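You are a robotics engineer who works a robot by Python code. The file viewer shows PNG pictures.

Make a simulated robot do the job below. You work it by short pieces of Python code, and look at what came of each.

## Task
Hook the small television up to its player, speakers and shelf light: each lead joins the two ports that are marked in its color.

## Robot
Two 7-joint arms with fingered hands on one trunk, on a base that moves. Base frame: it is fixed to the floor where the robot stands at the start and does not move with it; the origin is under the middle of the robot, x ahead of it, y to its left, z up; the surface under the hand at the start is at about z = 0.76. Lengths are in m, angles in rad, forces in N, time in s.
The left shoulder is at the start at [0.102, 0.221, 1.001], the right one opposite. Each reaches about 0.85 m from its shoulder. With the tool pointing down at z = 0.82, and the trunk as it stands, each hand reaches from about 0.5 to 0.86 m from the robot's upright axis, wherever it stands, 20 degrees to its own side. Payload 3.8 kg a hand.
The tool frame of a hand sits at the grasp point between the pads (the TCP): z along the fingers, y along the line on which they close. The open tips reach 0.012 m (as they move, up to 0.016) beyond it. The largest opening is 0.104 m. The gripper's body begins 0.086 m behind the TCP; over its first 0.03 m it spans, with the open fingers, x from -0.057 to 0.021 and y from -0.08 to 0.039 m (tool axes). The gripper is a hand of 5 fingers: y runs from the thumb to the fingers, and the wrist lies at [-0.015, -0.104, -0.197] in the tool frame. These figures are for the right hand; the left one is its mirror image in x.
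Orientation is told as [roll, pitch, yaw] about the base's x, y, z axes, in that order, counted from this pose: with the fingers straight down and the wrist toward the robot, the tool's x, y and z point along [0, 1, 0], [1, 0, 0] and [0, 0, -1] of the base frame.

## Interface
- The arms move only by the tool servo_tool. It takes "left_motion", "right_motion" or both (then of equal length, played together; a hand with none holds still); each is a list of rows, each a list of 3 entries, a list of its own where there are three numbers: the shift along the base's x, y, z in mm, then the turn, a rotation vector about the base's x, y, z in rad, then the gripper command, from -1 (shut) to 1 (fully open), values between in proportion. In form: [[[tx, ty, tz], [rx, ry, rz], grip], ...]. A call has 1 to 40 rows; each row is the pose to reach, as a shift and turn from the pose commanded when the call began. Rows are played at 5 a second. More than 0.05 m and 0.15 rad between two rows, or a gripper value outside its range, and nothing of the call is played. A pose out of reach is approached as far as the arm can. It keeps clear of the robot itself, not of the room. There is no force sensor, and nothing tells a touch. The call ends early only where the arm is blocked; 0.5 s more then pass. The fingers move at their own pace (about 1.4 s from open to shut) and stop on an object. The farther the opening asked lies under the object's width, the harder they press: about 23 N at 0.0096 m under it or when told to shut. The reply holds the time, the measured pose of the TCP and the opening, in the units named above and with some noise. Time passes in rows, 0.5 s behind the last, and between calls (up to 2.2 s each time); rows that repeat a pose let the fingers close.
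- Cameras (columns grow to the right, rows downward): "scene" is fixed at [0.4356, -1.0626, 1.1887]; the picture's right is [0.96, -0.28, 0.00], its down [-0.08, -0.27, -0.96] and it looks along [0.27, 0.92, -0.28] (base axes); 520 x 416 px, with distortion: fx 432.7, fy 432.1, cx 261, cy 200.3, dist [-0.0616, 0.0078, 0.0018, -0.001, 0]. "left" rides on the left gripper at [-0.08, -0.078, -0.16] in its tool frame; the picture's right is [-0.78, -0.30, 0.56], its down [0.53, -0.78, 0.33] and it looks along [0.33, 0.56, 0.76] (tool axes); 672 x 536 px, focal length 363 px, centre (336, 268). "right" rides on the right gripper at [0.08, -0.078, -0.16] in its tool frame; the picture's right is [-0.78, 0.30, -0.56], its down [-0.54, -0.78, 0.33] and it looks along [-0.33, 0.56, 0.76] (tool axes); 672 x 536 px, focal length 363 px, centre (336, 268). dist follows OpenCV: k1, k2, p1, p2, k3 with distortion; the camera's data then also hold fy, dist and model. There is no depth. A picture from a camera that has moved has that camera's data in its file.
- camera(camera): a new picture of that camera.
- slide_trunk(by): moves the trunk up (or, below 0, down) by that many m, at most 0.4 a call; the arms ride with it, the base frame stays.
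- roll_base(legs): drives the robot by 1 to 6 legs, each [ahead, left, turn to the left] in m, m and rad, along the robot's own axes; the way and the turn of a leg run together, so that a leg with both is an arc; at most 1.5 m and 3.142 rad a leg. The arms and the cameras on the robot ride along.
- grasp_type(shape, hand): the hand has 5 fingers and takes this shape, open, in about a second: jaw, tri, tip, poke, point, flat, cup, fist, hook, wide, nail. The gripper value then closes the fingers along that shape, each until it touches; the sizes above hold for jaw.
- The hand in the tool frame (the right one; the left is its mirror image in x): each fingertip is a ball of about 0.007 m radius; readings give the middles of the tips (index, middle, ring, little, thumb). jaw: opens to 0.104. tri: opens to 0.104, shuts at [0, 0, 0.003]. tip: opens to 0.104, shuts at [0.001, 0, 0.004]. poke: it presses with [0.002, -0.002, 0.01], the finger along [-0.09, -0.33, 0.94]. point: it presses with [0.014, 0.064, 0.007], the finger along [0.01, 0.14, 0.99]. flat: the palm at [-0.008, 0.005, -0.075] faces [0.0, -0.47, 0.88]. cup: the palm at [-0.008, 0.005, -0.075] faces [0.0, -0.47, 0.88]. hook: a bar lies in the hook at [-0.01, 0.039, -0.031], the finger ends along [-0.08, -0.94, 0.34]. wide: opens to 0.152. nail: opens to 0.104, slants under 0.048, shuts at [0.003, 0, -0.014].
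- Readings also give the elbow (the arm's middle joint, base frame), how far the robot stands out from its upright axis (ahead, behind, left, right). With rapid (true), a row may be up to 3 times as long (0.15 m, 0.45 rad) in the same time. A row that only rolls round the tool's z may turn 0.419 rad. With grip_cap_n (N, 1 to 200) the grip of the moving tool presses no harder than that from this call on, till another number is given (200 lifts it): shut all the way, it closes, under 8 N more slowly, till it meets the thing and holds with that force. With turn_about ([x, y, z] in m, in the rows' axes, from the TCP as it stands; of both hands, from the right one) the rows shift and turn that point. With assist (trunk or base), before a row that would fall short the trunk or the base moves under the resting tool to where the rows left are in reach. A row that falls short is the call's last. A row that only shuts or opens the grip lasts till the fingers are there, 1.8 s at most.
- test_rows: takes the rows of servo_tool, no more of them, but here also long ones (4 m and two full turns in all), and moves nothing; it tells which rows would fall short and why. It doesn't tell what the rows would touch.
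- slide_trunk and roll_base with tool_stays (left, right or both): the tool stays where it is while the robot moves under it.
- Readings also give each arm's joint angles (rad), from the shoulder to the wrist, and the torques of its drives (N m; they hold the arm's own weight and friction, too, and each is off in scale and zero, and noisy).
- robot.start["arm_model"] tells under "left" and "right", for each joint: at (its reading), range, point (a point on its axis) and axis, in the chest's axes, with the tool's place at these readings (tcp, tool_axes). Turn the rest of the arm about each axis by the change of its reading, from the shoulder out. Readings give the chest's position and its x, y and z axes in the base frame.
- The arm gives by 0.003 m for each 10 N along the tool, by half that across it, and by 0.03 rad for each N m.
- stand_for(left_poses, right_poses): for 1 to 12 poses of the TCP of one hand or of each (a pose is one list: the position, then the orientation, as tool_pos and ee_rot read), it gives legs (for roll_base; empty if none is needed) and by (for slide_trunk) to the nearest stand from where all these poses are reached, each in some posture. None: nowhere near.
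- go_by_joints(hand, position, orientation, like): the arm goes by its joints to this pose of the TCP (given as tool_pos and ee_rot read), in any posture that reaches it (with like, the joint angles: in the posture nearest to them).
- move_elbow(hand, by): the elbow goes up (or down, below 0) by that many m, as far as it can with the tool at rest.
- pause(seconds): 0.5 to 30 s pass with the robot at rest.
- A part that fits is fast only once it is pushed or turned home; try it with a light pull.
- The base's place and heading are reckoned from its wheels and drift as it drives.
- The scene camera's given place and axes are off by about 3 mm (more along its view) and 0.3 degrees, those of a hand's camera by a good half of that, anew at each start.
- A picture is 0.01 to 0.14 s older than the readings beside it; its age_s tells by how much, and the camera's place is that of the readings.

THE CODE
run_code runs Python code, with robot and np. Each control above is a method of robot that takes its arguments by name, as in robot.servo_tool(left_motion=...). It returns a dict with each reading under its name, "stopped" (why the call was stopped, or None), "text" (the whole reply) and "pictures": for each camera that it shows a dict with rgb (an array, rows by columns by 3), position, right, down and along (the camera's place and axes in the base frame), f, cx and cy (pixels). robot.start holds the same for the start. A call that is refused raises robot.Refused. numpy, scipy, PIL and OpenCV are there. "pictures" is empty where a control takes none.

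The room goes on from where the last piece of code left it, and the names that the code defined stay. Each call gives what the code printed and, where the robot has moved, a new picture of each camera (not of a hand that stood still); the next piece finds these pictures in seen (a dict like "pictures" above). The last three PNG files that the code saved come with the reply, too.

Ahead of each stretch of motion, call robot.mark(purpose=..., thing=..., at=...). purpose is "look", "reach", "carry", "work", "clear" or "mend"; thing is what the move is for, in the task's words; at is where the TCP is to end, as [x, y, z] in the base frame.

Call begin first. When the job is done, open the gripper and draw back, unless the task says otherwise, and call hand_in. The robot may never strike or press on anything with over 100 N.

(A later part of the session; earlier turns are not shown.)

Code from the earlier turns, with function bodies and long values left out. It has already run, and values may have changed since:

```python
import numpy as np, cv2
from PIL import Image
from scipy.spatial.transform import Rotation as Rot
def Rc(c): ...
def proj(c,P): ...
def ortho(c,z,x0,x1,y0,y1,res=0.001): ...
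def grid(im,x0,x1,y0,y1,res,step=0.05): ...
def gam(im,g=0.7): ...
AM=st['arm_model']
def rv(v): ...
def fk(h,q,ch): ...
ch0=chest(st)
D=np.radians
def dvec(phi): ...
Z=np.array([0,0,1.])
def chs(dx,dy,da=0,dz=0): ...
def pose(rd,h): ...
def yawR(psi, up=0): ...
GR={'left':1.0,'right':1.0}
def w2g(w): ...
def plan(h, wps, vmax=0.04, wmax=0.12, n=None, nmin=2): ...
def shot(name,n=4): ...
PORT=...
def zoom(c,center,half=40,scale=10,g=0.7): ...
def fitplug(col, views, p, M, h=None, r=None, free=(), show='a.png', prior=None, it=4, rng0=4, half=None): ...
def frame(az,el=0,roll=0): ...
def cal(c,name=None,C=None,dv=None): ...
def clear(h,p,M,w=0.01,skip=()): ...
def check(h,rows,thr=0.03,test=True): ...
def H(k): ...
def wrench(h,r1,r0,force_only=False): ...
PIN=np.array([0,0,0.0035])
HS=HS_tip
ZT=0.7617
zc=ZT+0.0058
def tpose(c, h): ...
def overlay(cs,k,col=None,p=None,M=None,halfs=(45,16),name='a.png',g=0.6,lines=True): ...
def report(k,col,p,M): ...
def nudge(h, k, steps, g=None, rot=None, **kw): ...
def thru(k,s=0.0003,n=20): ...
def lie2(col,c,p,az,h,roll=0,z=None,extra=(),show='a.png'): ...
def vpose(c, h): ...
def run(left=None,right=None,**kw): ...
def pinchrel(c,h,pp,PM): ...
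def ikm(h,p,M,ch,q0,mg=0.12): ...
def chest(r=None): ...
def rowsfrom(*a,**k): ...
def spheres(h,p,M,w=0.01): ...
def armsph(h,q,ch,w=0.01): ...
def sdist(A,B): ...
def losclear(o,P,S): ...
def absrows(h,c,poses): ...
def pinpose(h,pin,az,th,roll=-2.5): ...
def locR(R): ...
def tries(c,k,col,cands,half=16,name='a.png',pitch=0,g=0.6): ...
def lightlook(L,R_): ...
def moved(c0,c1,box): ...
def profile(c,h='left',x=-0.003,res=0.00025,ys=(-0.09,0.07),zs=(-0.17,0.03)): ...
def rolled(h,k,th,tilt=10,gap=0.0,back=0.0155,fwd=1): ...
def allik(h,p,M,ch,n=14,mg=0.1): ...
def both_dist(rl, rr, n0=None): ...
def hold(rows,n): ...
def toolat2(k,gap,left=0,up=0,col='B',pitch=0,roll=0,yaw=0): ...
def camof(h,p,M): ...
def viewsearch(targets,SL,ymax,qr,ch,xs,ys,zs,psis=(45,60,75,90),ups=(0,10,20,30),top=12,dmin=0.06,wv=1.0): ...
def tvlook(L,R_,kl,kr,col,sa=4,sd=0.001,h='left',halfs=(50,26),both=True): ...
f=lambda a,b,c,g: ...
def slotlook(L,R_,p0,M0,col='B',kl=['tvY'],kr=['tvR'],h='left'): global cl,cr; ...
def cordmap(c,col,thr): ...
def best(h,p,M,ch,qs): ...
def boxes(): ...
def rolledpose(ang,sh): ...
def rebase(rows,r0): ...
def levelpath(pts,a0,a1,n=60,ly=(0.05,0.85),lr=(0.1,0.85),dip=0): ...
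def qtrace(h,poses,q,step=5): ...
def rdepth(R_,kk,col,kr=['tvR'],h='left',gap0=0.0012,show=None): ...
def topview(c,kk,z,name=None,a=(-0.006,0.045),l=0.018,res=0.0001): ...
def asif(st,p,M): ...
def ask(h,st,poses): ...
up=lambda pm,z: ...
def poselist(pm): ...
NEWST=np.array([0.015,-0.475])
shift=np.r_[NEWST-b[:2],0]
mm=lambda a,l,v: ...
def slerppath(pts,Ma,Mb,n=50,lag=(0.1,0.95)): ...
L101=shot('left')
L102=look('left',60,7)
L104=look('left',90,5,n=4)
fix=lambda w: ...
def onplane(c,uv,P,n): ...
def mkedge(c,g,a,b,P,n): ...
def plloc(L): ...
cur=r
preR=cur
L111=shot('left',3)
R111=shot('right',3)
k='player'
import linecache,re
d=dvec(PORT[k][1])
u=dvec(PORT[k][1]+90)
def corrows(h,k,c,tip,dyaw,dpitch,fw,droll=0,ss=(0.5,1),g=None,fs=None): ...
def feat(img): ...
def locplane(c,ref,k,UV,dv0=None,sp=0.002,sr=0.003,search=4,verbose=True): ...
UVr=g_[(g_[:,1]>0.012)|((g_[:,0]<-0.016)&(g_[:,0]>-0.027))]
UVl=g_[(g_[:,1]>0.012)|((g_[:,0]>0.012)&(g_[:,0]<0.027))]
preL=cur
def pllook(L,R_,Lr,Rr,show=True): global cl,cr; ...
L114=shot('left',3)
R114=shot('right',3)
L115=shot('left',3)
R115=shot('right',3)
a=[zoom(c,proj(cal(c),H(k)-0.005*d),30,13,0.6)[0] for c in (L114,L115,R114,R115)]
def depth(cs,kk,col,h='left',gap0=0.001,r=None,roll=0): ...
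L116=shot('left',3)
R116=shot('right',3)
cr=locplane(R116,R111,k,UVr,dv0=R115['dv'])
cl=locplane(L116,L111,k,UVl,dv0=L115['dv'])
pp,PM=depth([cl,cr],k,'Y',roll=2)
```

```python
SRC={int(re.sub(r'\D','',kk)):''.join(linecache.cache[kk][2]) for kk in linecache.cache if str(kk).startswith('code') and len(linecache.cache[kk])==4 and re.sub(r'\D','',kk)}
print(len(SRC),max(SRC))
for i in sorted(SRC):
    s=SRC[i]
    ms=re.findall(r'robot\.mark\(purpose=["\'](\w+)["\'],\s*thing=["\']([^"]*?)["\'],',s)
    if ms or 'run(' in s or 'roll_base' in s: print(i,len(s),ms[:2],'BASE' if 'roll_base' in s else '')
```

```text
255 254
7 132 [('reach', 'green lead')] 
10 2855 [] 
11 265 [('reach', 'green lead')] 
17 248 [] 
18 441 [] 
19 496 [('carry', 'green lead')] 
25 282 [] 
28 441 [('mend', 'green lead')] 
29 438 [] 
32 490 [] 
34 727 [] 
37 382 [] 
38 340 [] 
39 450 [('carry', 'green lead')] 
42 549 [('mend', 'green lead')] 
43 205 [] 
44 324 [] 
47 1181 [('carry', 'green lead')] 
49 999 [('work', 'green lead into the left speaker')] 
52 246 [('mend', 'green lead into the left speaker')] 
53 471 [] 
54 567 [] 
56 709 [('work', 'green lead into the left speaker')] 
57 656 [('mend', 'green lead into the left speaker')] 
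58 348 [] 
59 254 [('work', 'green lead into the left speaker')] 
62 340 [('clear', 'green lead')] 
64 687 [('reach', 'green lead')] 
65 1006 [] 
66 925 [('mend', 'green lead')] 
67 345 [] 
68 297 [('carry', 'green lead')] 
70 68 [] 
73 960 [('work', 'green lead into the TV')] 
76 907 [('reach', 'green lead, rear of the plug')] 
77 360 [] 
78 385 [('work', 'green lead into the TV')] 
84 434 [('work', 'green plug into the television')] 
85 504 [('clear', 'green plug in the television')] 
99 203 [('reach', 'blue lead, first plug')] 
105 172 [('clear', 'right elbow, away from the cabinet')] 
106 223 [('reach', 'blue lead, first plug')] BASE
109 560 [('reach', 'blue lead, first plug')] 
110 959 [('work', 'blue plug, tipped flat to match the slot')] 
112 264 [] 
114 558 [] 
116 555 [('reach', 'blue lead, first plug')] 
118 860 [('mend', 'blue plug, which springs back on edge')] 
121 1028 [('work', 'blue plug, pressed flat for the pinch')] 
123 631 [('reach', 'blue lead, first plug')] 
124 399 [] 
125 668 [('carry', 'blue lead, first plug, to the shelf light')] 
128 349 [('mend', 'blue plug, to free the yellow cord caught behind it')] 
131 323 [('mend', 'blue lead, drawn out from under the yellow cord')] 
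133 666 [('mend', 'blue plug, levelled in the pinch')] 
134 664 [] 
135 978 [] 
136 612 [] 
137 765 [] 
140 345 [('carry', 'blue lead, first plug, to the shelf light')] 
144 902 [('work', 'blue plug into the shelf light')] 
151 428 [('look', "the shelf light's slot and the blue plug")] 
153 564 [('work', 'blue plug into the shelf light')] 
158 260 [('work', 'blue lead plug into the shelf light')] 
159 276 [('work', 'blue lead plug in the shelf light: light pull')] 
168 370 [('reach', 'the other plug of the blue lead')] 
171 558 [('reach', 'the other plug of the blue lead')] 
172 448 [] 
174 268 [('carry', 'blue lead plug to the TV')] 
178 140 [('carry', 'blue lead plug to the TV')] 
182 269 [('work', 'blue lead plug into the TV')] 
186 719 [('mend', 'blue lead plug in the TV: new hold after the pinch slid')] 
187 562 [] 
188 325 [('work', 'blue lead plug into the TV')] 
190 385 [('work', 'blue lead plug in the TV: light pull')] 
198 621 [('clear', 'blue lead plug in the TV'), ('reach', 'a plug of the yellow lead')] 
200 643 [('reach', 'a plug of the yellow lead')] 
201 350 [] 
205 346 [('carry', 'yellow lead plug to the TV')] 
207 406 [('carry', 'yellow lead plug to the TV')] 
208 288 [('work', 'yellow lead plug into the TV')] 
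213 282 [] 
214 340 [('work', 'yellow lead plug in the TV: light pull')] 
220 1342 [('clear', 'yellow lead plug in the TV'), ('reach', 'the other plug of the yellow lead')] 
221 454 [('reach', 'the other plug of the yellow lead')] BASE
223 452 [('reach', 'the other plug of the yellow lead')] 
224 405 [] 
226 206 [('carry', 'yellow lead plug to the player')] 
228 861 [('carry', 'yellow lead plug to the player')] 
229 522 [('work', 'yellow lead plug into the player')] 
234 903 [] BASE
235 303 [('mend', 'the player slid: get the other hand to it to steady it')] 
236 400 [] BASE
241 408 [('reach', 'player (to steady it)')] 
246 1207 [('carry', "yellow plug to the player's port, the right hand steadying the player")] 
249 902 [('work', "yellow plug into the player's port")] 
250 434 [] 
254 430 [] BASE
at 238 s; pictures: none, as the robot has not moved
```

```python
S=shot('scene',6); cs_=cal(S)
r1=np.array([0.53,-0.305,zc]); r2=np.array([0.475,-0.30,zc]); print(zc,ZT,NEWST,shift)
for nm in ['L100','L101','L102','L103','L104','L105','R100','R101','R102','R103','R104','R105','R106','R107','R108','R109','R110']:
    if nm in globals():
        c=globals()[nm]; cc=cal(c); v=r1-cc['position']; print(nm,c['cur']['robot x, y, heading'],proj(cc,r1).round(),proj(cc,r2).round(),round(float(np.linalg.norm(v)),2),v@cc['along']>0, 'dv' in c)
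im,T=zoom(S,proj(cs_,np.array([0.55,-0.22,0.78])),90,7,0.7); Image.fromarray(im).save('a.png')
```

```text
0.7675000000000001 0.7617 [ 0.015 -0.475] [-0.0119 -0.1113  0.    ]
L100 [0.0266, -0.3637, -0.002] [196. 422.] [139. 400.] 0.32 True False
L101 [0.0187, -0.4817, -0.002] [266. 307.] [216. 294.] 0.35 True False
L102 [0.0188, -0.4816, -0.002] [154. 269.] [ 78. 263.] 0.27 True False
L103 [0.0188, -0.4816, -0.002] [154. 268.] [ 78. 262.] 0.27 True False
L104 [0.0188, -0.4816, -0.002] [185. 470.] [143. 474.] 0.64 True True
L105 [0.0188, -0.4816, -0.002] [169. 495.] [124. 500.] 0.65 True True
R100 [0.0266, -0.3637, -0.002] [-74.  81.] [-191.   47.] 0.47 True True
R101 [0.0187, -0.4817, -0.002] [-52.   8.] [-148.  -30.] 0.56 True False
R110 [0.0261, -0.0634, 0.002] [-79. 472.] [-282.  511.] 0.3 True True
at 238 s; pictures: a.png
```

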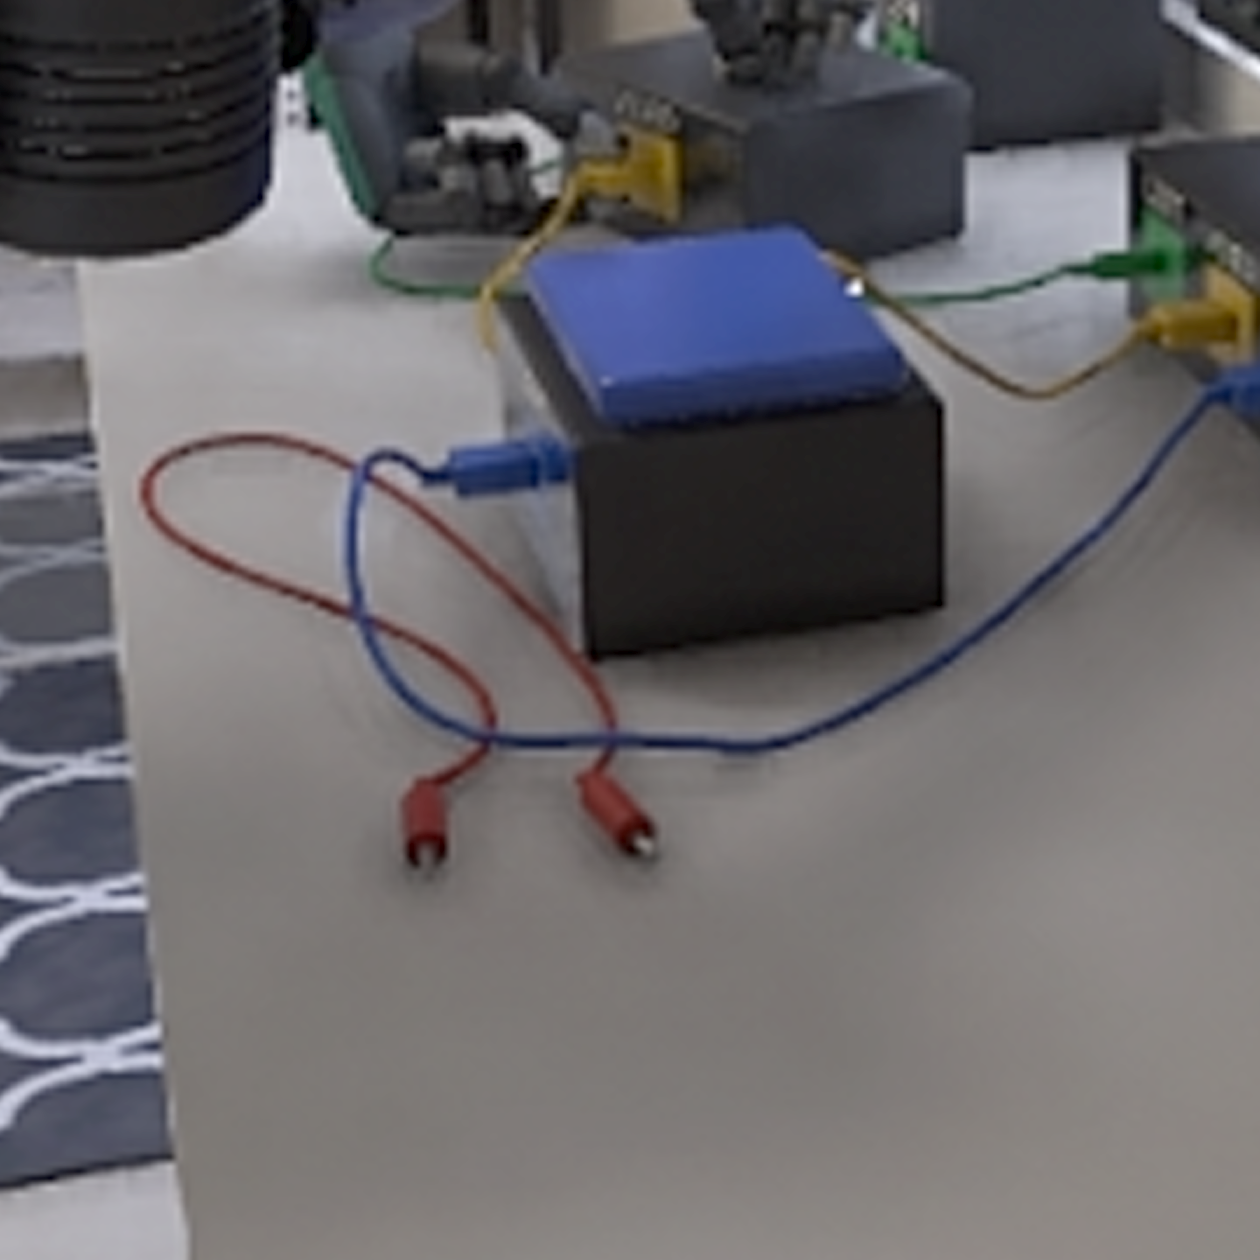

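```python
for c in (L101,L102):
    if 'dv' not in c: c['dv']=np.array(L104['dv'])*0
c=L102; cc=cal(c)
im,T=zoom(c,(130,240),110,5,0.7); Image.fromarray(im).save('a.png')
a=grid(gam(ortho(cs_,0.765,0.38,0.85,-0.62,0.05,0.0007),0.7),0.38,0.85,-0.62,0.05,0.0007) if False else gam(ortho(cs_,0.765,0.38,0.85,-0.62,0.05,0.0007),0.7)
Image.fromarray(a).save('b.png')
for p_,az in((r1,-77),(r2,-92)):
    lie2('R',S,p_,az,None,show=None)
    lie2('R',L102,p_,az,None,show=None)
```

```text
plug [ 0.5311 -0.31    0.7675] az -83.2 el 0.0 roll -0.0 n [40] med res 0.01 px sd mm [0.43 0.96 0.06] deg [0.9 0.2 2.3] {}
plug [ 0.5228 -0.2964  0.7675] az -72.0 el 0.0 roll -0.0 n [78] med res 0.01 px sd mm [0.19 0.18 0.06] deg [0.9 0.2 0.5] {}
plug [ 0.4787 -0.2963  0.7675] az -99.2 el 0.0 roll -0.0 n [27] med res 0.00 px sd mm [0.45 0.75 0.06] deg [0.9 0.2 3.2] {}
plug [ 0.4804 -0.3073  0.7675] az -93.0 el -0.0 roll 0.0 n [85] med res 0.00 px sd mm [0.11 0.41 0.06] deg [0.9 0.2 0.5] {}
at 238 s; pictures: a.png, b.png
```

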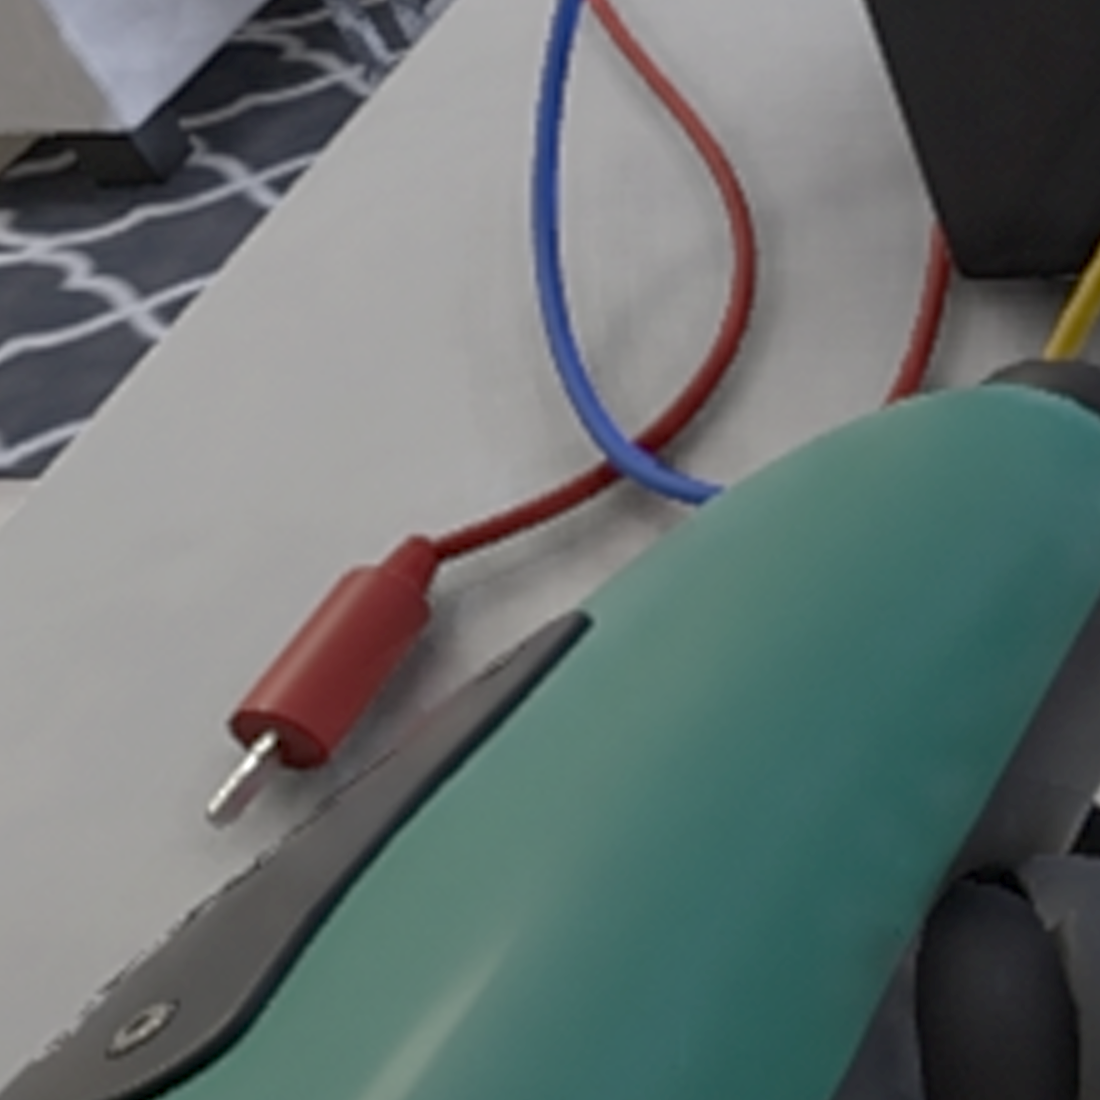

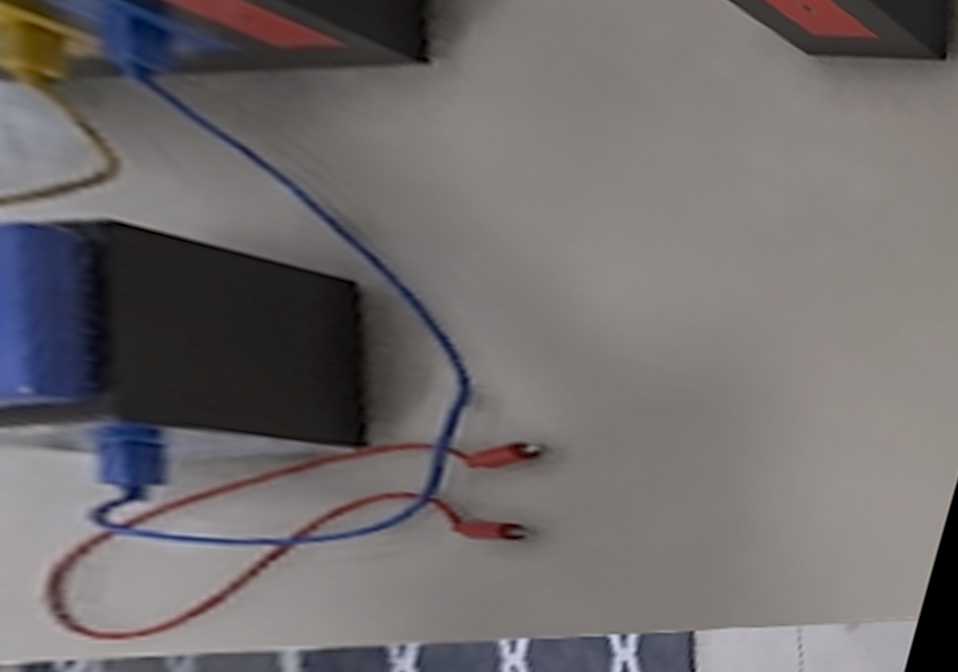

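```python
pr1=np.array([0.531,-0.307,zc]); az1=-78; pr2=np.array([0.479,-0.302,zc]); az2=-95
for nm,p_,az in(('r1',pr1,az1),('r2',pr2,az2)):
    for th in(20,25,30,35):
        for ro in(-5,3,8):
            p,M=pinpose('left',p_-dvec(az)*0.015+Z*0.0015,az,th,ro); print(nm,th,ro,{a:(round(float(b[0]),3),b[1]) for a,b in clear('left',p,M,0.022).items() if b[0]<0.04})
print(HS.round(3))
print(ch0,chest())
```

```text
r1 20 -5 {'light': (-0.0, 18), 'table': (-0.002, 6), 'lighttop': (0.009, 18)}
r1 20 3 {'light': (0.003, 18), 'table': (-0.001, 0), 'lighttop': (0.013, 18)}
r1 20 8 {'light': (0.006, 18), 'table': (-0.003, 0), 'lighttop': (0.017, 18)}
r1 25 -5 {'light': (-0.005, 18), 'table': (-0.002, 6), 'lighttop': (0.008, 18)}
r1 25 3 {'light': (-0.001, 18), 'table': (-0.001, 0), 'lighttop': (0.011, 18)}
r1 25 8 {'light': (0.003, 18), 'table': (-0.003, 0), 'lighttop': (0.014, 18)}
r1 30 -5 {'light': (-0.01, 18), 'table': (-0.002, 6), 'lighttop': (0.011, 18)}
r1 30 3 {'light': (-0.004, 18), 'table': (-0.001, 0), 'lighttop': (0.012, 18)}
r1 30 8 {'light': (0.0, 18), 'table': (-0.003, 0), 'lighttop': (0.015, 18)}
r1 35 -5 {'light': (-0.011, 18), 'table': (-0.001, 6), 'lighttop': (0.016, 18)}
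r1 35 3 {'light': (-0.005, 18), 'table': (-0.001, 0), 'lighttop': (0.016, 18)}
r1 35 8 {'light': (-0.001, 18), 'table': (-0.003, 0), 'lighttop': (0.017, 18)}
r2 20 -5 {'light': (0.014, 18), 'table': (-0.002, 6), 'lighttop': (0.025, 18)}
r2 20 3 {'light': (0.022, 18), 'table': (-0.001, 0), 'lighttop': (0.031, 18)}
r2 20 8 {'light': (0.027, 18), 'table': (-0.003, 0), 'lighttop': (0.036, 18)}
r2 25 -5 {'light': (0.012, 18), 'table': (-0.002, 6), 'lighttop': (0.024, 18)}
r2 25 3 {'light': (0.019, 18), 'table': (-0.001, 0), 'lighttop': (0.029, 18)}
r2 25 8 {'light': (0.024, 18), 'table': (-0.003, 0), 'lighttop': (0.034, 18)}
r2 30 -5 {'light': (0.011, 18), 'table': (-0.002, 6), 'lighttop': (0.025, 18)}
r2 30 3 {'light': (0.018, 18), 'table': (-0.001, 0), 'lighttop': (0.029, 18)}
r2 30 8 {'light': (0.022, 18), 'table': (-0.003, 0), 'lighttop': (0.033, 18)}
r2 35 -5 {'light': (0.011, 18), 'table': (-0.001, 6), 'lighttop': (0.028, 18)}
r2 35 3 {'light': (0.017, 18), 'table': (-0.001, 0), 'lighttop': (0.031, 18)}
r2 35 8 {'light': (0.021, 18), 'table': (-0.003, 0), 'lighttop': (0.034, 18)}
[[ 0.    -0.01   0.003  0.008]
 [ 0.    -0.016 -0.02   0.01 ]
 [ 0.    -0.02  -0.04   0.01 ]
 [ 0.    -0.024 -0.058  0.012]
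 [ 0.005 -0.035 -0.085  0.016]
 [ 0.    -0.045 -0.11   0.02 ]
 [ 0.001  0.009  0.004  0.008]
 [ 0.002  0.022 -0.01   0.008]
 [ 0.004  0.032 -0.035  0.008]
 [ 0.007  0.03  -0.057  0.009]
 [ 0.01   0.029 -0.078  0.012]
 [ 0.008  0.    -0.1    0.016]
 [-0.011  0.03  -0.032  0.009]
 [-0.028  0.028 -0.037  0.009]
 [-0.045  0.022 -0.048  0.009]
 [-0.01   0.005 -0.033  0.009]
 [-0.026  0.003 -0.039  0.009]
 [-0.04   0.    -0.047  0.009]
 [-0.046  0.02  -0.08   0.013]
 [-0.044 -0.01  -0.1    0.014]
 [-0.038 -0.04  -0.12   0.017]
 [-0.015 -0.06  -0.14   0.038]
 [-0.015 -0.104 -0.197  0.058]
 [ 0.08  -0.078 -0.16   0.022]
 [ 0.045 -0.075 -0.157  0.02 ]
 [-0.041 -0.025 -0.11   0.016]
 [-0.045  0.005 -0.09   0.014]]
(array([0.0636, 0.0004, 1.0133]), array([[ 0.9459,  0.    ,  0.3246],
       [ 0.    ,  1.    , -0.0001],
       [-0.3246,  0.0001,  0.9459]])) (array([ 0.0891, -0.0651,  1.0116]), array([[ 0.9449,  0.0023,  0.3273],
       [-0.0021,  1.    , -0.001 ],
       [-0.3273,  0.0003,  0.9449]]))
at 238 s; pictures: none, as the robot has not moved
```

```python
for daz in(6,10,14):
    for th in(28,32):
        p,M=pinpose('left',pr1-dvec(az1)*0.014+Z*0.0015,az1+daz,th,4); print(daz,th,{a:(round(float(b[0]),3),b[1]) for a,b in clear('left',p,M,0.022).items() if b[0]<0.04})
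def insp(kk,back,th,ro,dz=0): return pinpose('left',H(kk)-dvec(PORT[kk][1])*back+Z*dz,PORT[kk][1],th,ro)
for th in(28,32,35):
    for ro in(-12,0,10):
        print('tvR',th,ro,[{a:(round(float(b[0]),3),b[1]) for a,b in clear('left',*insp('tvR',bk,th,ro),0.022).items() if b[0]<0.03} for bk in(0.047,0.026)])
qpick=np.array([2.3,0.0,-2.2,1.2,-1.4,1.6,0])
for nm in('L31','L36','L40','L102'): print(nm,globals()[nm]['cur']['left_joint angles'],globals()[nm]['cur']['robot x, y, heading'])
print(AM['left']['range'])
```

```text
6 28 {'light': (0.005, 18), 'table': (-0.001, 0), 'lighttop': (0.018, 18)}
6 32 {'light': (0.005, 18), 'table': (-0.001, 0), 'lighttop': (0.02, 18)}
10 28 {'light': (0.011, 18), 'table': (-0.001, 0), 'lighttop': (0.023, 18)}
10 32 {'light': (0.011, 18), 'table': (-0.001, 0), 'lighttop': (0.025, 18)}
14 28 {'light': (0.017, 18), 'table': (-0.001, 0), 'lighttop': (0.028, 18)}
14 32 {'light': (0.017, 18), 'table': (-0.001, 0), 'lighttop': (0.03, 18)}
tvR 28 -12 [{'light': (0.014, 18), 'table': (0.027, 6), 'lighttop': (0.016, 26)}, {'tvbase': (0.017, 6), 'table': (0.027, 6)}]
tvR 28 0 [{'light': (0.017, 18), 'lighttop': (0.019, 18)}, {'tvbase': (0.017, 6)}]
tvR 28 10 [{'light': (0.018, 18), 'table': (0.028, 0), 'lighttop': (0.02, 18)}, {'tvbase': (0.017, 6), 'table': (0.028, 0)}]
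tvR 32 -12 [{'light': (0.009, 18), 'table': (0.027, 6), 'lighttop': (0.011, 26)}, {'light': (0.028, 26), 'tvbase': (0.017, 6), 'table': (0.027, 6)}]
tvR 32 0 [{'light': (0.011, 18), 'lighttop': (0.014, 26)}, {'light': (0.029, 26), 'tvbase': (0.017, 6)}]
tvR 32 10 [{'light': (0.012, 18), 'table': (0.028, 0), 'lighttop': (0.016, 18)}, {'tvbase': (0.017, 6), 'table': (0.028, 0)}]
tvR 35 -12 [{'light': (0.005, 26), 'table': (0.027, 6), 'lighttop': (0.008, 26)}, {'light': (0.024, 26), 'tvbase': (0.017, 6), 'table': (0.027, 6), 'lighttop': (0.028, 19)}]
tvR 35 0 [{'light': (0.007, 18), 'lighttop': (0.012, 26)}, {'light': (0.025, 26), 'tvbase': (0.017, 6)}]
tvR 35 10 [{'light': (0.008, 18), 'table': (0.027, 0), 'lighttop': (0.014, 18)}, {'light': (0.027, 26), 'tvbase': (0.017, 6), 'table': (0.027, 0)}]
L31 [1.974, 0.96, -1.833, 2.417, -2.595, 1.124, -0.901] [-0.0013, -0.0045, 0.003]
L36 [1.873, -0.106, -1.559, 0.684, -2.183, 1.573, -0.354] [-0.0013, -0.0045, 0.003]
L40 [1.874, -0.103, -1.634, 0.763, -2.236, 1.599, -0.382] [-0.0013, -0.0045, 0.003]
L102 [2.154, 0.016, -2.22, 1.29, -1.733, 1.812, 0.098] [0.0188, -0.4816, -0.002]
[[-1.15192, 2.96706], [-0.40143, 2.56563], [-2.56563, 2.56563], [0.03491, 2.51327], [-2.86234, 2.86234], [-2.00713, 2.00713], [-3.00197, 3.00197]]
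at 238 s; pictures: none, as the robot has not moved
```

```python
qins=np.array([1.87,-0.1,-1.56,0.7,-2.18,1.57,-0.35]); qp=np.array([1.97,0.96,-1.83,2.4,-2.6,1.12,-0.9])
pk1,Mk1=pinpose('left',pr1-dvec(az1)*0.014+Z*0.0015,az1+10,31,4); pk2,Mk2=pinpose('left',pr2-dvec(az2)*0.015+Z*0.0015,az2,33,3)
def tryik(p,M,c_,qs):
    out=[ikm('left',p,M,c_,q,0.05) for q in qs]; q,e=min(out,key=lambda t:t[1]); return e,q
for st in [(0.02,-0.42,0),(0.02,-0.48,0),(0.04,-0.50,0),(0.05,-0.46,-12),(0.05,-0.45,-20),(0.05,-0.40,-30),(0.05,-0.48,-30),(0.04,-0.45,-40)]:
    c_=chs(st[0],st[1],D(st[2])); print(st)
    for nm,(p,M),qs in(('r1',(pk1,Mk1),[qp,qpick]),('r2',(pk2,Mk2),[qp,qpick]),('tvR-5',insp('tvR',0.014,31,-5),[qins]),('tvR-15',insp('tvR',0.014,31,-15),[qins]),('spk-15',insp('spkR',0.014,33,-15),[qins]),('spk-30',insp('spkR',0.014,33,-30),[qins])):
        e,q=tryik(p,M,c_,qs); print('   ',nm,round(e,3),q.round(2),fk('left',q,c_)[2][3].round(2))
```

```text
(0.02, -0.42, 0)
    r1 0.0 [ 1.93  1.22 -1.89  2.45 -2.67  1.06 -1.02] [0.25 0.07 1.  ]
    r2 0.0 [ 1.96  1.49 -1.92  2.43 -2.2   0.55 -1.83] [0.17 0.09 0.99]
    tvR-5 0.0 [ 1.92  0.38 -1.69  1.05 -2.25  1.55 -0.6 ] [ 0.4  -0.12  1.  ]
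    tvR-15 0.0 [ 1.87  0.46 -1.56  1.1  -2.21  1.5  -0.61] [ 0.4  -0.09  0.99]
    spk-15 0.063 [ 1.85 -0.35 -1.57  0.51 -2.25  1.43 -0.47] [ 0.38 -0.33  0.99]
    spk-30 0.038 [ 1.87 -0.35 -1.57  0.42 -2.05  1.28 -0.46] [ 0.39 -0.33  0.99]
(0.02, -0.48, 0)
    r1 0.0 [ 1.95  1.45 -1.92  2.45 -2.61  0.89 -1.2 ] [0.18 0.03 0.99]
    r2 0.0 [ 2.4   1.71 -2.33  2.38 -1.84  0.56 -2.31] [0.11 0.03 0.97]
    tvR-5 0.0 [ 1.93  0.51 -1.71  1.11 -2.24  1.49 -0.66] [ 0.39 -0.14  1.  ]
    tvR-15 0.0 [ 1.86  0.59 -1.55  1.13 -2.21  1.44 -0.69] [ 0.38 -0.12  0.99]
    spk-15 0.031 [ 1.86 -0.35 -1.57  0.4  -2.24  1.42 -0.56] [ 0.38 -0.39  0.99]
    spk-30 0.009 [ 1.84 -0.35 -1.36  0.3  -2.23  1.31 -0.59] [ 0.39 -0.39  0.99]
(0.04, -0.5, 0)
    r1 0.01 [ 2.54  1.56 -2.52  2.46 -2.57  0.82 -1.3 ] [0.17 0.01 0.99]
    r2 0.0 [ 1.91  1.79 -1.87  2.41 -1.71  0.5  -2.45] [0.1  0.01 0.99]
    tvR-5 0.0 [ 1.93  0.63 -1.69  1.25 -2.27  1.51 -0.63] [ 0.39 -0.13  1.  ]
    tvR-15 0.0 [ 1.86  0.7  -1.55  1.27 -2.21  1.46 -0.67] [ 0.38 -0.11  0.99]
    spk-15 0.008 [ 1.86 -0.35 -1.57  0.4  -2.24  1.47 -0.56] [ 0.4  -0.41  0.99]
    spk-30 0.0 [ 1.86 -0.15 -1.5   0.66 -2.12  1.39 -0.45] [ 0.43 -0.35  0.99]
(0.05, -0.46, -12)
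    r1 0.058 [ 2.6   1.97 -2.52  2.46 -2.45  0.91 -1.64] [0.19 0.02 0.92]
    r2 0.03 [ 2.55  2.36 -2.34  2.46 -1.75  0.92 -2.71] [ 0.1  -0.02  0.87]
    tvR-5 0.0 [ 1.97  0.96 -1.75  1.55 -2.26  1.61 -0.5 ] [ 0.43 -0.09  1.01]
    tvR-15 0.0 [ 1.93  1.04 -1.66  1.57 -2.17  1.52 -0.51] [ 0.41 -0.07  1.  ]
    spk-15 0.0 [ 1.88  0.01 -1.61  0.82 -2.19  1.63 -0.34] [ 0.48 -0.35  0.99]
    spk-30 0.0 [ 1.86  0.2  -1.52  1.05 -2.12  1.51 -0.22] [ 0.49 -0.3   0.99]
(0.05, -0.45, -20)
    r1 0.075 [ 2.71  2.47 -2.44  2.46 -2.33  1.05 -2.1 ] [ 0.16 -0.05  0.83]
    r2 0.041 [ 2.29  2.51 -2.12  2.46 -1.57  0.83 -2.86] [ 0.1  -0.03  0.9 ]
    tvR-5 0.0 [ 2.03  1.19 -1.81  1.68 -2.26  1.63 -0.47] [ 0.44 -0.08  1.01]
    tvR-15 0.0 [ 1.93  1.28 -1.65  1.69 -2.18  1.54 -0.49] [ 0.42 -0.06  1.  ]
    spk-15 0.0 [ 1.9   0.27 -1.64  1.06 -2.15  1.69 -0.23] [ 0.51 -0.33  1.  ]
    spk-30 0.0 [ 1.82  0.44 -1.48  1.25 -2.15  1.57 -0.15] [ 0.51 -0.28  0.98]
(0.05, -0.4, -30)
    r1 0.101 [ 2.47  2.52 -2.29  2.46 -2.31  0.91 -2.01] [ 0.19 -0.01  0.86]
    r2 0.066 [ 1.89  2.52 -1.98  2.46 -1.34  0.51 -2.95] [0.15 0.02 0.99]
    tvR-5 0.0 [ 2.07  1.39 -1.84  1.8  -2.27  1.71 -0.4 ] [ 0.46 -0.05  1.01]
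    tvR-15 0.0 [ 1.96  1.48 -1.67  1.82 -2.19  1.6  -0.41] [ 0.44 -0.04  1.  ]
    spk-15 0.0 [ 1.96  0.42 -1.73  1.14 -2.06  1.71 -0.13] [ 0.54 -0.32  1.01]
    spk-30 0.0 [ 1.8   0.6  -1.44  1.33 -2.16  1.63 -0.07] [ 0.54 -0.27  0.98]
(0.05, -0.48, -30)
    r1 0.066 [ 1.47  2.52 -1.8   2.46 -2.38  0.17 -1.57] [ 0.17 -0.07  1.09]
    r2 0.027 [ 0.55  2.52 -1.57  2.46 -1.88 -0.71 -2.18] [ 0.3  -0.15  1.21]
    tvR-5 0.0 [ 1.91  1.58 -1.65  1.8  -2.33  1.61 -0.56] [ 0.42 -0.1   1.  ]
    tvR-15 0.0 [ 2.    1.65 -1.71  1.79 -2.2   1.5  -0.58] [ 0.4  -0.09  1.  ]
    spk-15 0.0 [ 1.94  0.71 -1.68  1.44 -2.12  1.73 -0.13] [ 0.54 -0.31  1.01]
    spk-30 0.0 [ 1.73  0.86 -1.36  1.56 -2.18  1.64 -0.11] [ 0.53 -0.27  0.97]
(0.04, -0.45, -40)
    r1 0.08 [ 1.35  2.52 -1.77  2.46 -2.81  0.26 -0.99] [ 0.24 -0.07  1.11]
    r2 0.025 [-0.07  2.52 -1.57  2.46 -1.61 -1.31 -2.28] [ 0.45 -0.25  1.2 ]
    tvR-5 0.0 [ 2.03  1.81 -1.75  1.85 -2.35  1.63 -0.58] [ 0.42 -0.1   0.99]
    tvR-15 0.0 [ 1.98  1.87 -1.68  1.84 -2.22  1.51 -0.59] [ 0.4  -0.09  0.99]
    spk-15 0.0 [ 1.97  0.92 -1.72  1.51 -2.11  1.74 -0.09] [ 0.55 -0.31  1.01]
    spk-30 0.0 [ 1.84  1.08 -1.52  1.63 -2.09  1.59 -0.05] [ 0.54 -0.26  0.99]
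at 238 s; pictures: none, as the robot has not moved
```

```python
STA=(0.0,-0.44); cA=chs(STA[0],STA[1])
for nm,(p,M),qs in(('r1',(pk1,Mk1),[qp]),('r2',(pk2,Mk2),[qp]),('tvR0',insp('tvR',0.014,31,0),[qins]),('tvR-8',insp('tvR',0.014,31,-8),[qins])):
    e,q=tryik(p,M,cA,qs); print('   ',nm,round(e,3),q.round(2),fk('left',q,cA)[2][3].round(2))
e,qI=tryik(*insp('tvR',0.04,31,-8),cA,[qins]); e,qP=tryik(pk1,Mk1,cA,[qp])
pm_,Mm_=pinpose('left',[0.68,-0.33,0.80],-15,31,-4); e,qM=tryik(pm_,Mm_,cA,[qins]); print(e,qM.round(2))
SL=np.vstack([armsph('left',q,cA,0.02)[0] for q in(qI,qP,qM)])
qr0=np.array([1.349,0.73,-0.346,1.408,1.457,-1.478,-0.557])
SLs=armsph('left',qI,cA,0.02)[0]
def vs2(targets,SL,SLo,qr,ch,xs,ys,zs,psis,ups,top=12,dmin=0.04,wv=1.0):
    res=[]
    for x in xs:
      for y in ys:
        for z in zs:
          for psi in psis:
            for up in ups:
                M=yawR(psi,up); p=np.array([x,y,z]); c_=camof('right',p,M); S=spheres('right',p,M,0.01)
                if (S[:,2]-S[:,3]).min()<ZT+0.04 or sdist(S,SL)<dmin: continue
                if min(v[0] for kk,v in clear('right',p,M,0.01).items() if kk!='table')<0.03: continue
                sc=0; ok=True
                for T_,az in targets:
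                    uv=proj(c_,T_); v=T_-c_['position']; dd=np.linalg.norm(v); v/=dd
                    if v@c_['along']<0 or not(50<uv[0]<620 and 40<uv[1]<500) or losclear(c_['position'],T_,S[:23]).min()<0.010 or losclear(c_['position'],T_,SLo).min()<0.004: ok=False
                    sc+=dd*(wv/np.sqrt(1-v[2]**2))
                if ok: res.append((sc,p,psi,up,uv.round(),dd,c_['position']))
    res.sort(key=lambda r:r[0]); n=0
    for sc,p,psi,up,uv,dd,cp in res[:150]:
        q,e=ikm('right',p,yawR(psi,up),ch,qr)
        if e<0.002:
            SR,_,_,J_=armsph('right',q,ch,0.01); print(round(sc,3),p,psi,up,uv,round(dd,2),'cam',cp.round(2),'q',q.round(2),'elbow',J_[3].round(2),'d',round(sdist(SR,SL),2)); n+=1
            if n>=top: break
SLs=armsph('left',tryik(*insp('tvR',0.035,31,-8),cA,[qins])[1],cA,0.012)[0]
vs2([(H('tvR'),2.6)],SL,SLs,qr0,cA,[0.6,0.64,0.68,0.72,0.76],[-0.42,-0.46,-0.5,-0.54,-0.58],[0.82,0.86,0.90],(45,60,75),(15,30,45))
```

```text
r1 0.0 [ 1.94  1.26 -1.89  2.38 -2.63  0.98 -1.09] [0.22 0.05 1.  ]
    r2 0.0 [ 1.95  1.5  -1.9   2.35 -2.05  0.52 -1.99] [0.15 0.07 0.99]
    tvR0 0.0 [ 1.91  0.3  -1.73  0.89 -2.28  1.51 -0.69] [ 0.39 -0.16  1.  ]
    tvR-8 0.0 [ 1.9   0.37 -1.66  0.93 -2.23  1.46 -0.68] [ 0.38 -0.14  1.  ]
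1.1744188200067966e-06 [ 1.93  0.48 -1.69  1.6  -2.29  1.64 -0.5 ]
0.373 [ 0.76 -0.42  0.82] 45 45 [174. 186.] 0.36 cam [ 0.58 -0.48  0.88] q [ 1.2   0.31 -0.73  1.25  1.33 -0.44 -0.58] elbow [ 0.33 -0.73  0.83] d 0.06
0.395 [ 0.76 -0.42  0.82] 60 45 [227. 215.] 0.39 cam [ 0.61 -0.53  0.88] q [ 1.25  0.14 -0.44  0.95  1.62 -0.85 -1.16] elbow [ 0.35 -0.69  0.84] d 0.1
0.398 [ 0.72 -0.42  0.82] 45 45 [207. 200.] 0.39 cam [ 0.54 -0.48  0.88] q [ 1.12  0.43 -0.77  1.48  1.13 -0.41 -0.31] elbow [ 0.31 -0.76  0.82] d 0.05
0.398 [ 0.76 -0.42  0.82] 60 30 [259. 170.] 0.38 cam [ 0.62 -0.51  0.92] q [ 1.43  0.19 -0.69  0.89  1.51 -0.89 -0.87] elbow [ 0.37 -0.7   0.89] d 0.07
0.4 [ 0.76 -0.42  0.82] 60 15 [291. 124.] 0.36 cam [ 0.63 -0.48  0.95] q [ 1.61  0.07 -0.73  0.68  1.32 -1.07 -0.76] elbow [ 0.39 -0.66  0.94] d 0.05
0.416 [ 0.76 -0.42  0.86] 60 45 [206. 246.] 0.4 cam [ 0.61 -0.53  0.92] q [ 1.31  0.19 -0.51  1.    1.64 -0.83 -1.04] elbow [ 0.36 -0.7   0.86] d 0.08
0.416 [ 0.72 -0.42  0.82] 60 45 [257. 230.] 0.41 cam [ 0.57 -0.53  0.88] q [ 1.18  0.34 -0.66  1.24  1.74 -0.69 -1.  ] elbow [ 0.33 -0.74  0.83] d 0.07
0.418 [ 0.72 -0.42  0.82] 60 30 [289. 185.] 0.4 cam [ 0.58 -0.51  0.92] q [ 1.36  0.35 -0.81  1.2   1.52 -0.82 -0.68] elbow [ 0.35 -0.74  0.87] d 0.05
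0.425 [ 0.68 -0.42  0.82] 45 45 [234. 212.] 0.42 cam [ 0.5  -0.48  0.88] q [ 1.03  0.49 -0.75  1.67  0.93 -0.43 -0.1 ] elbow [ 0.29 -0.78  0.81] d 0.05
0.427 [ 0.72 -0.46  0.82] 45 45 [186. 180.] 0.42 cam [ 0.54 -0.52  0.88] q [ 1.    0.39 -0.54  1.5   1.22 -0.55 -0.53] elbow [ 0.29 -0.76  0.8 ] d 0.08
0.428 [ 0.72 -0.46  0.82] 45 30 [220. 129.] 0.41 cam [ 0.56 -0.51  0.92] q [ 1.31  0.52 -0.89  1.46  1.17 -0.67 -0.16] elbow [ 0.33 -0.79  0.87] d 0.05
0.429 [ 0.72 -0.42  0.82] 75 45 [302. 260.] 0.42 cam [ 0.6  -0.56  0.88] q [ 1.3   0.13 -0.41  0.84  1.75 -1.14 -1.32] elbow [ 0.36 -0.69  0.86] d 0.07
at 238 s; pictures: none, as the robot has not moved
```

```python
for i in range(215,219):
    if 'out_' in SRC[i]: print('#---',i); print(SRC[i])
p,M=pose(cur,'left'); print(p,M.round(3),{a:(round(float(b[0]),3),b[1]) for a,b in clear('left',p,M,0.025).items() if b[0]<0.05})
Image.fromarray(np.hstack([gam(L116['rgb'],0.7),gam(R116['rgb'],0.7)])).save('a.png')
```

```text
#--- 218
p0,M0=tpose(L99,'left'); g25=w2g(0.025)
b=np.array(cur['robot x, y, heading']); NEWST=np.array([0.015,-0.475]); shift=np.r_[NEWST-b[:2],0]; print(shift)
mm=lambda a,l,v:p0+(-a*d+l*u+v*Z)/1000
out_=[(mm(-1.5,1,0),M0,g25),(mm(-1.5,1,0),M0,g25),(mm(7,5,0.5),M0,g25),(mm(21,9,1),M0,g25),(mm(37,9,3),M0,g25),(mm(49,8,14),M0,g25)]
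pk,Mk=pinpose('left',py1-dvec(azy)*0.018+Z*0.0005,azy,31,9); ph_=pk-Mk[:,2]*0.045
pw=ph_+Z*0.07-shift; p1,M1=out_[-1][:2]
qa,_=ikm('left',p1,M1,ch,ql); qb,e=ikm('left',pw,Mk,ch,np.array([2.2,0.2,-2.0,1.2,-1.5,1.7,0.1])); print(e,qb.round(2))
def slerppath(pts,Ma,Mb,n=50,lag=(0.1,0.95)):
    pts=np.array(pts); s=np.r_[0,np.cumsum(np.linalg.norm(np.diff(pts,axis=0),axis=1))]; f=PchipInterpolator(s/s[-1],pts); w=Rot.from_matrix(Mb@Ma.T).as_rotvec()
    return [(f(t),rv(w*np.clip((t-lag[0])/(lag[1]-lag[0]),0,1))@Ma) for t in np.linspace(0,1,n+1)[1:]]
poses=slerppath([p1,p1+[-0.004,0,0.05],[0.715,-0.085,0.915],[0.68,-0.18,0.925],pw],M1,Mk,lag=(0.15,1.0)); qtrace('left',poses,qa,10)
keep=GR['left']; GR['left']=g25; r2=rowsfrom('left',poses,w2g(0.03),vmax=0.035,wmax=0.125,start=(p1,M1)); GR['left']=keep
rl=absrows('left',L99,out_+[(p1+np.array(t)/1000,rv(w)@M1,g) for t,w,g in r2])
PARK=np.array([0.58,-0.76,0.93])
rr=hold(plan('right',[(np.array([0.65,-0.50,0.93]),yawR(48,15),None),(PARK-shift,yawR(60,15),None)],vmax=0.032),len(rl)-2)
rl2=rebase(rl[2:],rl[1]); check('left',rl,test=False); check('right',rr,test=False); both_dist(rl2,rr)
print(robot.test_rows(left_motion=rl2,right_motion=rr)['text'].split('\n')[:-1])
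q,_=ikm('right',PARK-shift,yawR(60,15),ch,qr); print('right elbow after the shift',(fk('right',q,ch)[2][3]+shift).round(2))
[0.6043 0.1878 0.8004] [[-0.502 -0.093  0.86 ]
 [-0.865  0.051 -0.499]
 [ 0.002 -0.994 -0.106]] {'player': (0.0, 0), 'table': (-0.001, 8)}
at 238 s; pictures: a.png
```

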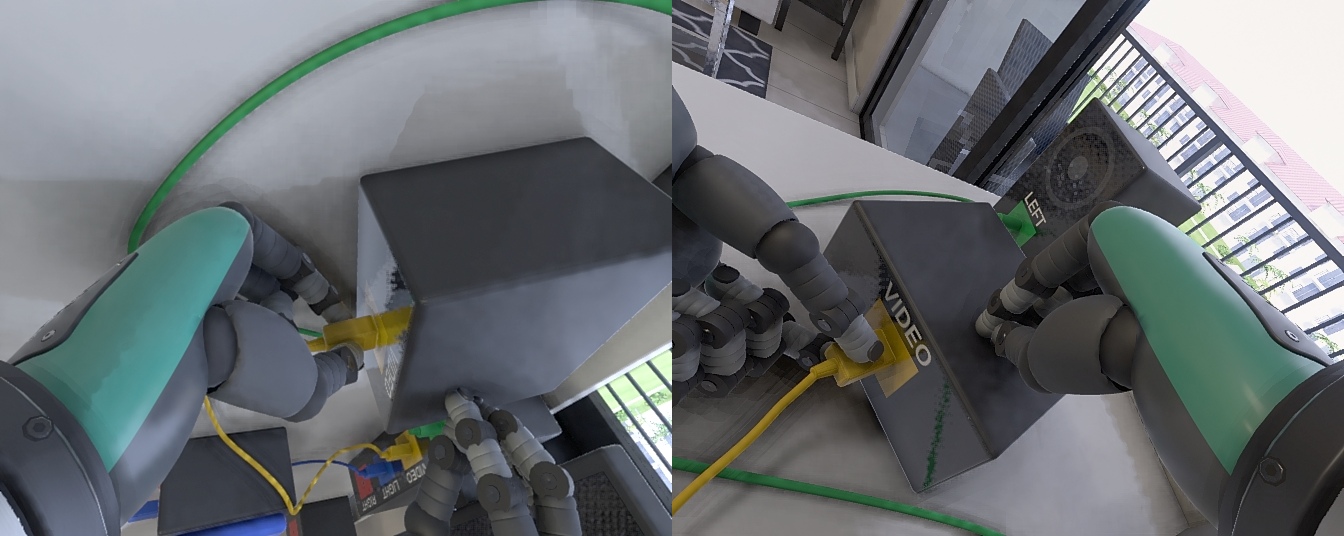

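```python
p0,M0=tpose(L116,'left'); g25=w2g(0.024); ch=chest(); ql=np.array(cur['left_joint angles']); qr=np.array(cur['right_joint angles'])
b=np.array(cur['robot x, y, heading']); NEWST=np.array([0.0,-0.435]); shift=np.r_[NEWST-b[:2],0]; print(shift)
def mm(a,l,v,ro=0):
    M=rv(d*D(ro))@M0; return p0+M0@PIN+(-a*d+l*u+v*Z)/1000-M@PIN,M,g25
out_=[mm(-1.8,0,0,2),mm(-1.8,0,0,4),mm(3,7,0.5,7),mm(10,17,1.5,10),mm(18,27,5,13),mm(26,33,16,16)]
pw=pk1+np.array([0.004,0,0.135])-shift; p1,M1=out_[-1][:2]
qa,_=ikm('left',p1,M1,ch,ql)
poses=slerppath([p1,p1+[-0.012,0.0,0.04],[0.553,0.17,0.895],pw],M1,Mk1,lag=(0.0,1.0)); qtrace('left',poses,qa,10)
keep=GR['left']; GR['left']=g25; r2=rowsfrom('left',poses,w2g(0.027),vmax=0.035,wmax=0.125,start=(p1,M1)); GR['left']=keep
rl=absrows('left',L116,out_+[(p1+np.array(t)/1000,rv(w)@M1,g) for t,w,g in r2]); rl2=rebase(rl[2:],rl[1])
pr,Mr=pose(cur,'right'); PTRAV=np.array([0.70,-0.43,0.93]); MTRAV=yawR(57,25)
rr=plan('right',[(pr+[0,0,0.035],None,None),(np.array([0.685,0.10,0.925]),yawR(62,20),None),(PTRAV-shift,MTRAV,None)],vmax=0.026)
print(len(rr),len(rl2)); n_=max(len(rr),len(rl2)); rr=hold(rr,n_); rl2=hold(rl2,n_)
check('left',rl,test=False); check('right',rr,thr=0.06,test=False); both_dist(rl2,rr)
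print(robot.test_rows(left_motion=rl2,right_motion=rr)['text'].split('\n')[:-1])
q,_=ikm('right',PTRAV-shift,MTRAV,ch,qr); print('right elbow after the shift',(fk('right',q,ch)[2][3]+shift).round(2))
for t in np.linspace(0,1,8):
    print(round(t,2),{a:round(float(b_[0]),3) for a,b_ in clear('right',PTRAV-shift*(1-t),MTRAV,0.01).items() if b_[0]<0.08},{a:round(float(b_[0]),3) for a,b_ in clear('left',pw+shift*t,Mk1,0.027).items() if b_[0]<0.08})
```

```text
[-0.0264 -0.3716  0.    ]
9 0.0 [ 1.9   1.64 -1.54  2.36 -1.9   1.05 -0.16] elbow [0.14 0.45 1.  ] {'player': 0.036}
19 0.0 [ 1.92  1.61 -1.45  2.38 -1.91  1.12 -0.5 ] elbow [0.15 0.45 1.  ] {}
29 0.0 [ 1.94  1.52 -1.41  2.4  -1.98  1.17 -0.79] elbow [0.17 0.45 1.  ] {}
39 0.0 [ 1.96  1.41 -1.42  2.4  -2.05  1.19 -1.08] elbow [0.2  0.44 1.01] {}
49 0.0 [ 2.04  1.26 -1.49  2.38 -2.12  1.19 -1.35] elbow [0.24 0.42 1.02] {}
14 24
26 rows; clearance {'player': (-0.0015, 'part', 0, 'row', 0), 'table': (0.0009, 'part', 8, 'row', 0)}
24 rows; clearance {'player': (0.0047, 'part', 0, 'row', 0)}
arm distance [0.05 0.07 0.08 0.11 0.13 0.15 0.17 0.18 0.2  0.21 0.23 0.24 0.25 0.26 0.25 0.25 0.24 0.24 0.23 0.22 0.21 0.2  0.18 0.18]
end q [ 2.06  1.24 -1.48  2.34 -2.03  1.21 -1.37] [ 1.62  0.45 -0.92  1.33  1.48 -0.96 -0.32]
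['every row is in reach', 'left fingertips at the last pose, as now bent (base frame): [[0.565, 0.079, 0.907], [0.538, 0.112, 0.955], [0.53, 0.127, 0.951], [0.523, 0.139, 0.95], [0.545, 0.073, 0.906]]']
right elbow after the shift [ 0.37 -0.77  0.95]
0.0 {'screen': 0.07} {}
0.14 {'screen': 0.076} {}
0.29 {} {'light': 0.062, 'lighttop': 0.051}
0.43 {} {'light': 0.059, 'lighttop': 0.045}
0.57 {} {'light': 0.059, 'lighttop': 0.047}
0.71 {} {'light': 0.06, 'lighttop': 0.047}
0.86 {} {'light': 0.068, 'lighttop': 0.06}
1.0 {} {'lighttop': 0.074}
at 238 s; pictures: scene
```

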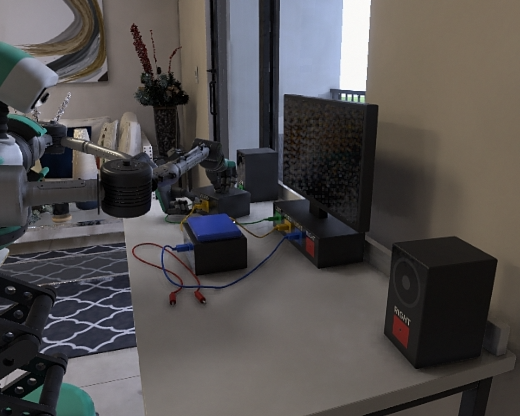

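```python
robot.mark(purpose='clear',thing='yellow lead plug in the player',at=[float(a) for a in pw])
r=run(left=rl[:2]); f_=np.array(cur['left_fingertips']); print(f_[[0,4]],'tips apart',f_[0,1]-f_[4,1])
if f_[0,1]-f_[4,1]>0.027:
    r=run(left=rl2,right=rr); L117=shot('left'); R117=shot('right')
    Image.fromarray(np.hstack([gam(L117['rgb'],0.7),gam(R117['rgb'],0.7)])).save('a.png')
else:
    L117=shot('left'); R117=shot('right')
    Image.fromarray(np.hstack([zoom(c,proj(cal(c),H(k)-0.01*d),50,8,0.6)[0] for c in (L117,R117)])).save('a.png')
```

```text
t 239.2 stopped None
left [0.6025 0.1882 0.8   ] [-0.23   1.4    2.388] w 0.0227 q [ 1.85  1.51 -1.72  2.2  -1.93  0.67  0.28] tau [ 7.17 -0.07  7.9   0.59 -0.18 -0.76  0.05]
["left joints allow a turn about the tool's z of: [0.698, -4.887]"]
 meas-cmd [-1.5 -0.9 -1.4  2.8  0.1 -1. ]
[[-0.0015  0.015   0.0029]
 [ 0.0001 -0.0156  0.0021]] tips apart 0.0306
t 244.4 stopped None
left [0.5565 0.0798 0.9095] [-0.534 -0.071  0.386] w 0.0259 q [ 2.08  1.26 -1.53  2.38 -2.12  1.19 -1.35] tau [ 9.29 -0.82  7.48 -1.3  -0.83 -0.54 -0.04]
right [ 0.7265 -0.0602  0.9245] [ 0.    -0.425  0.997] w 0.0 q [ 1.85  0.55 -1.31  1.32  1.78 -0.75 -0.35] tau [16.64  0.42  9.66  1.06  0.4   0.98 -0.13]
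["left joints allow a turn about the tool's z of: [0.873, -5.061]", "right joints allow a turn about the tool's z of: [2.618, -0.873]"]
 meas-cmd [ 0.6  0.4 -0.1  6.7  0.7 -0.1]
 meas-cmd [ 0.8 -1.7  1.1 -1.3  0.7  3.7]
at 244 s; pictures: scene, right, left, a.png
```

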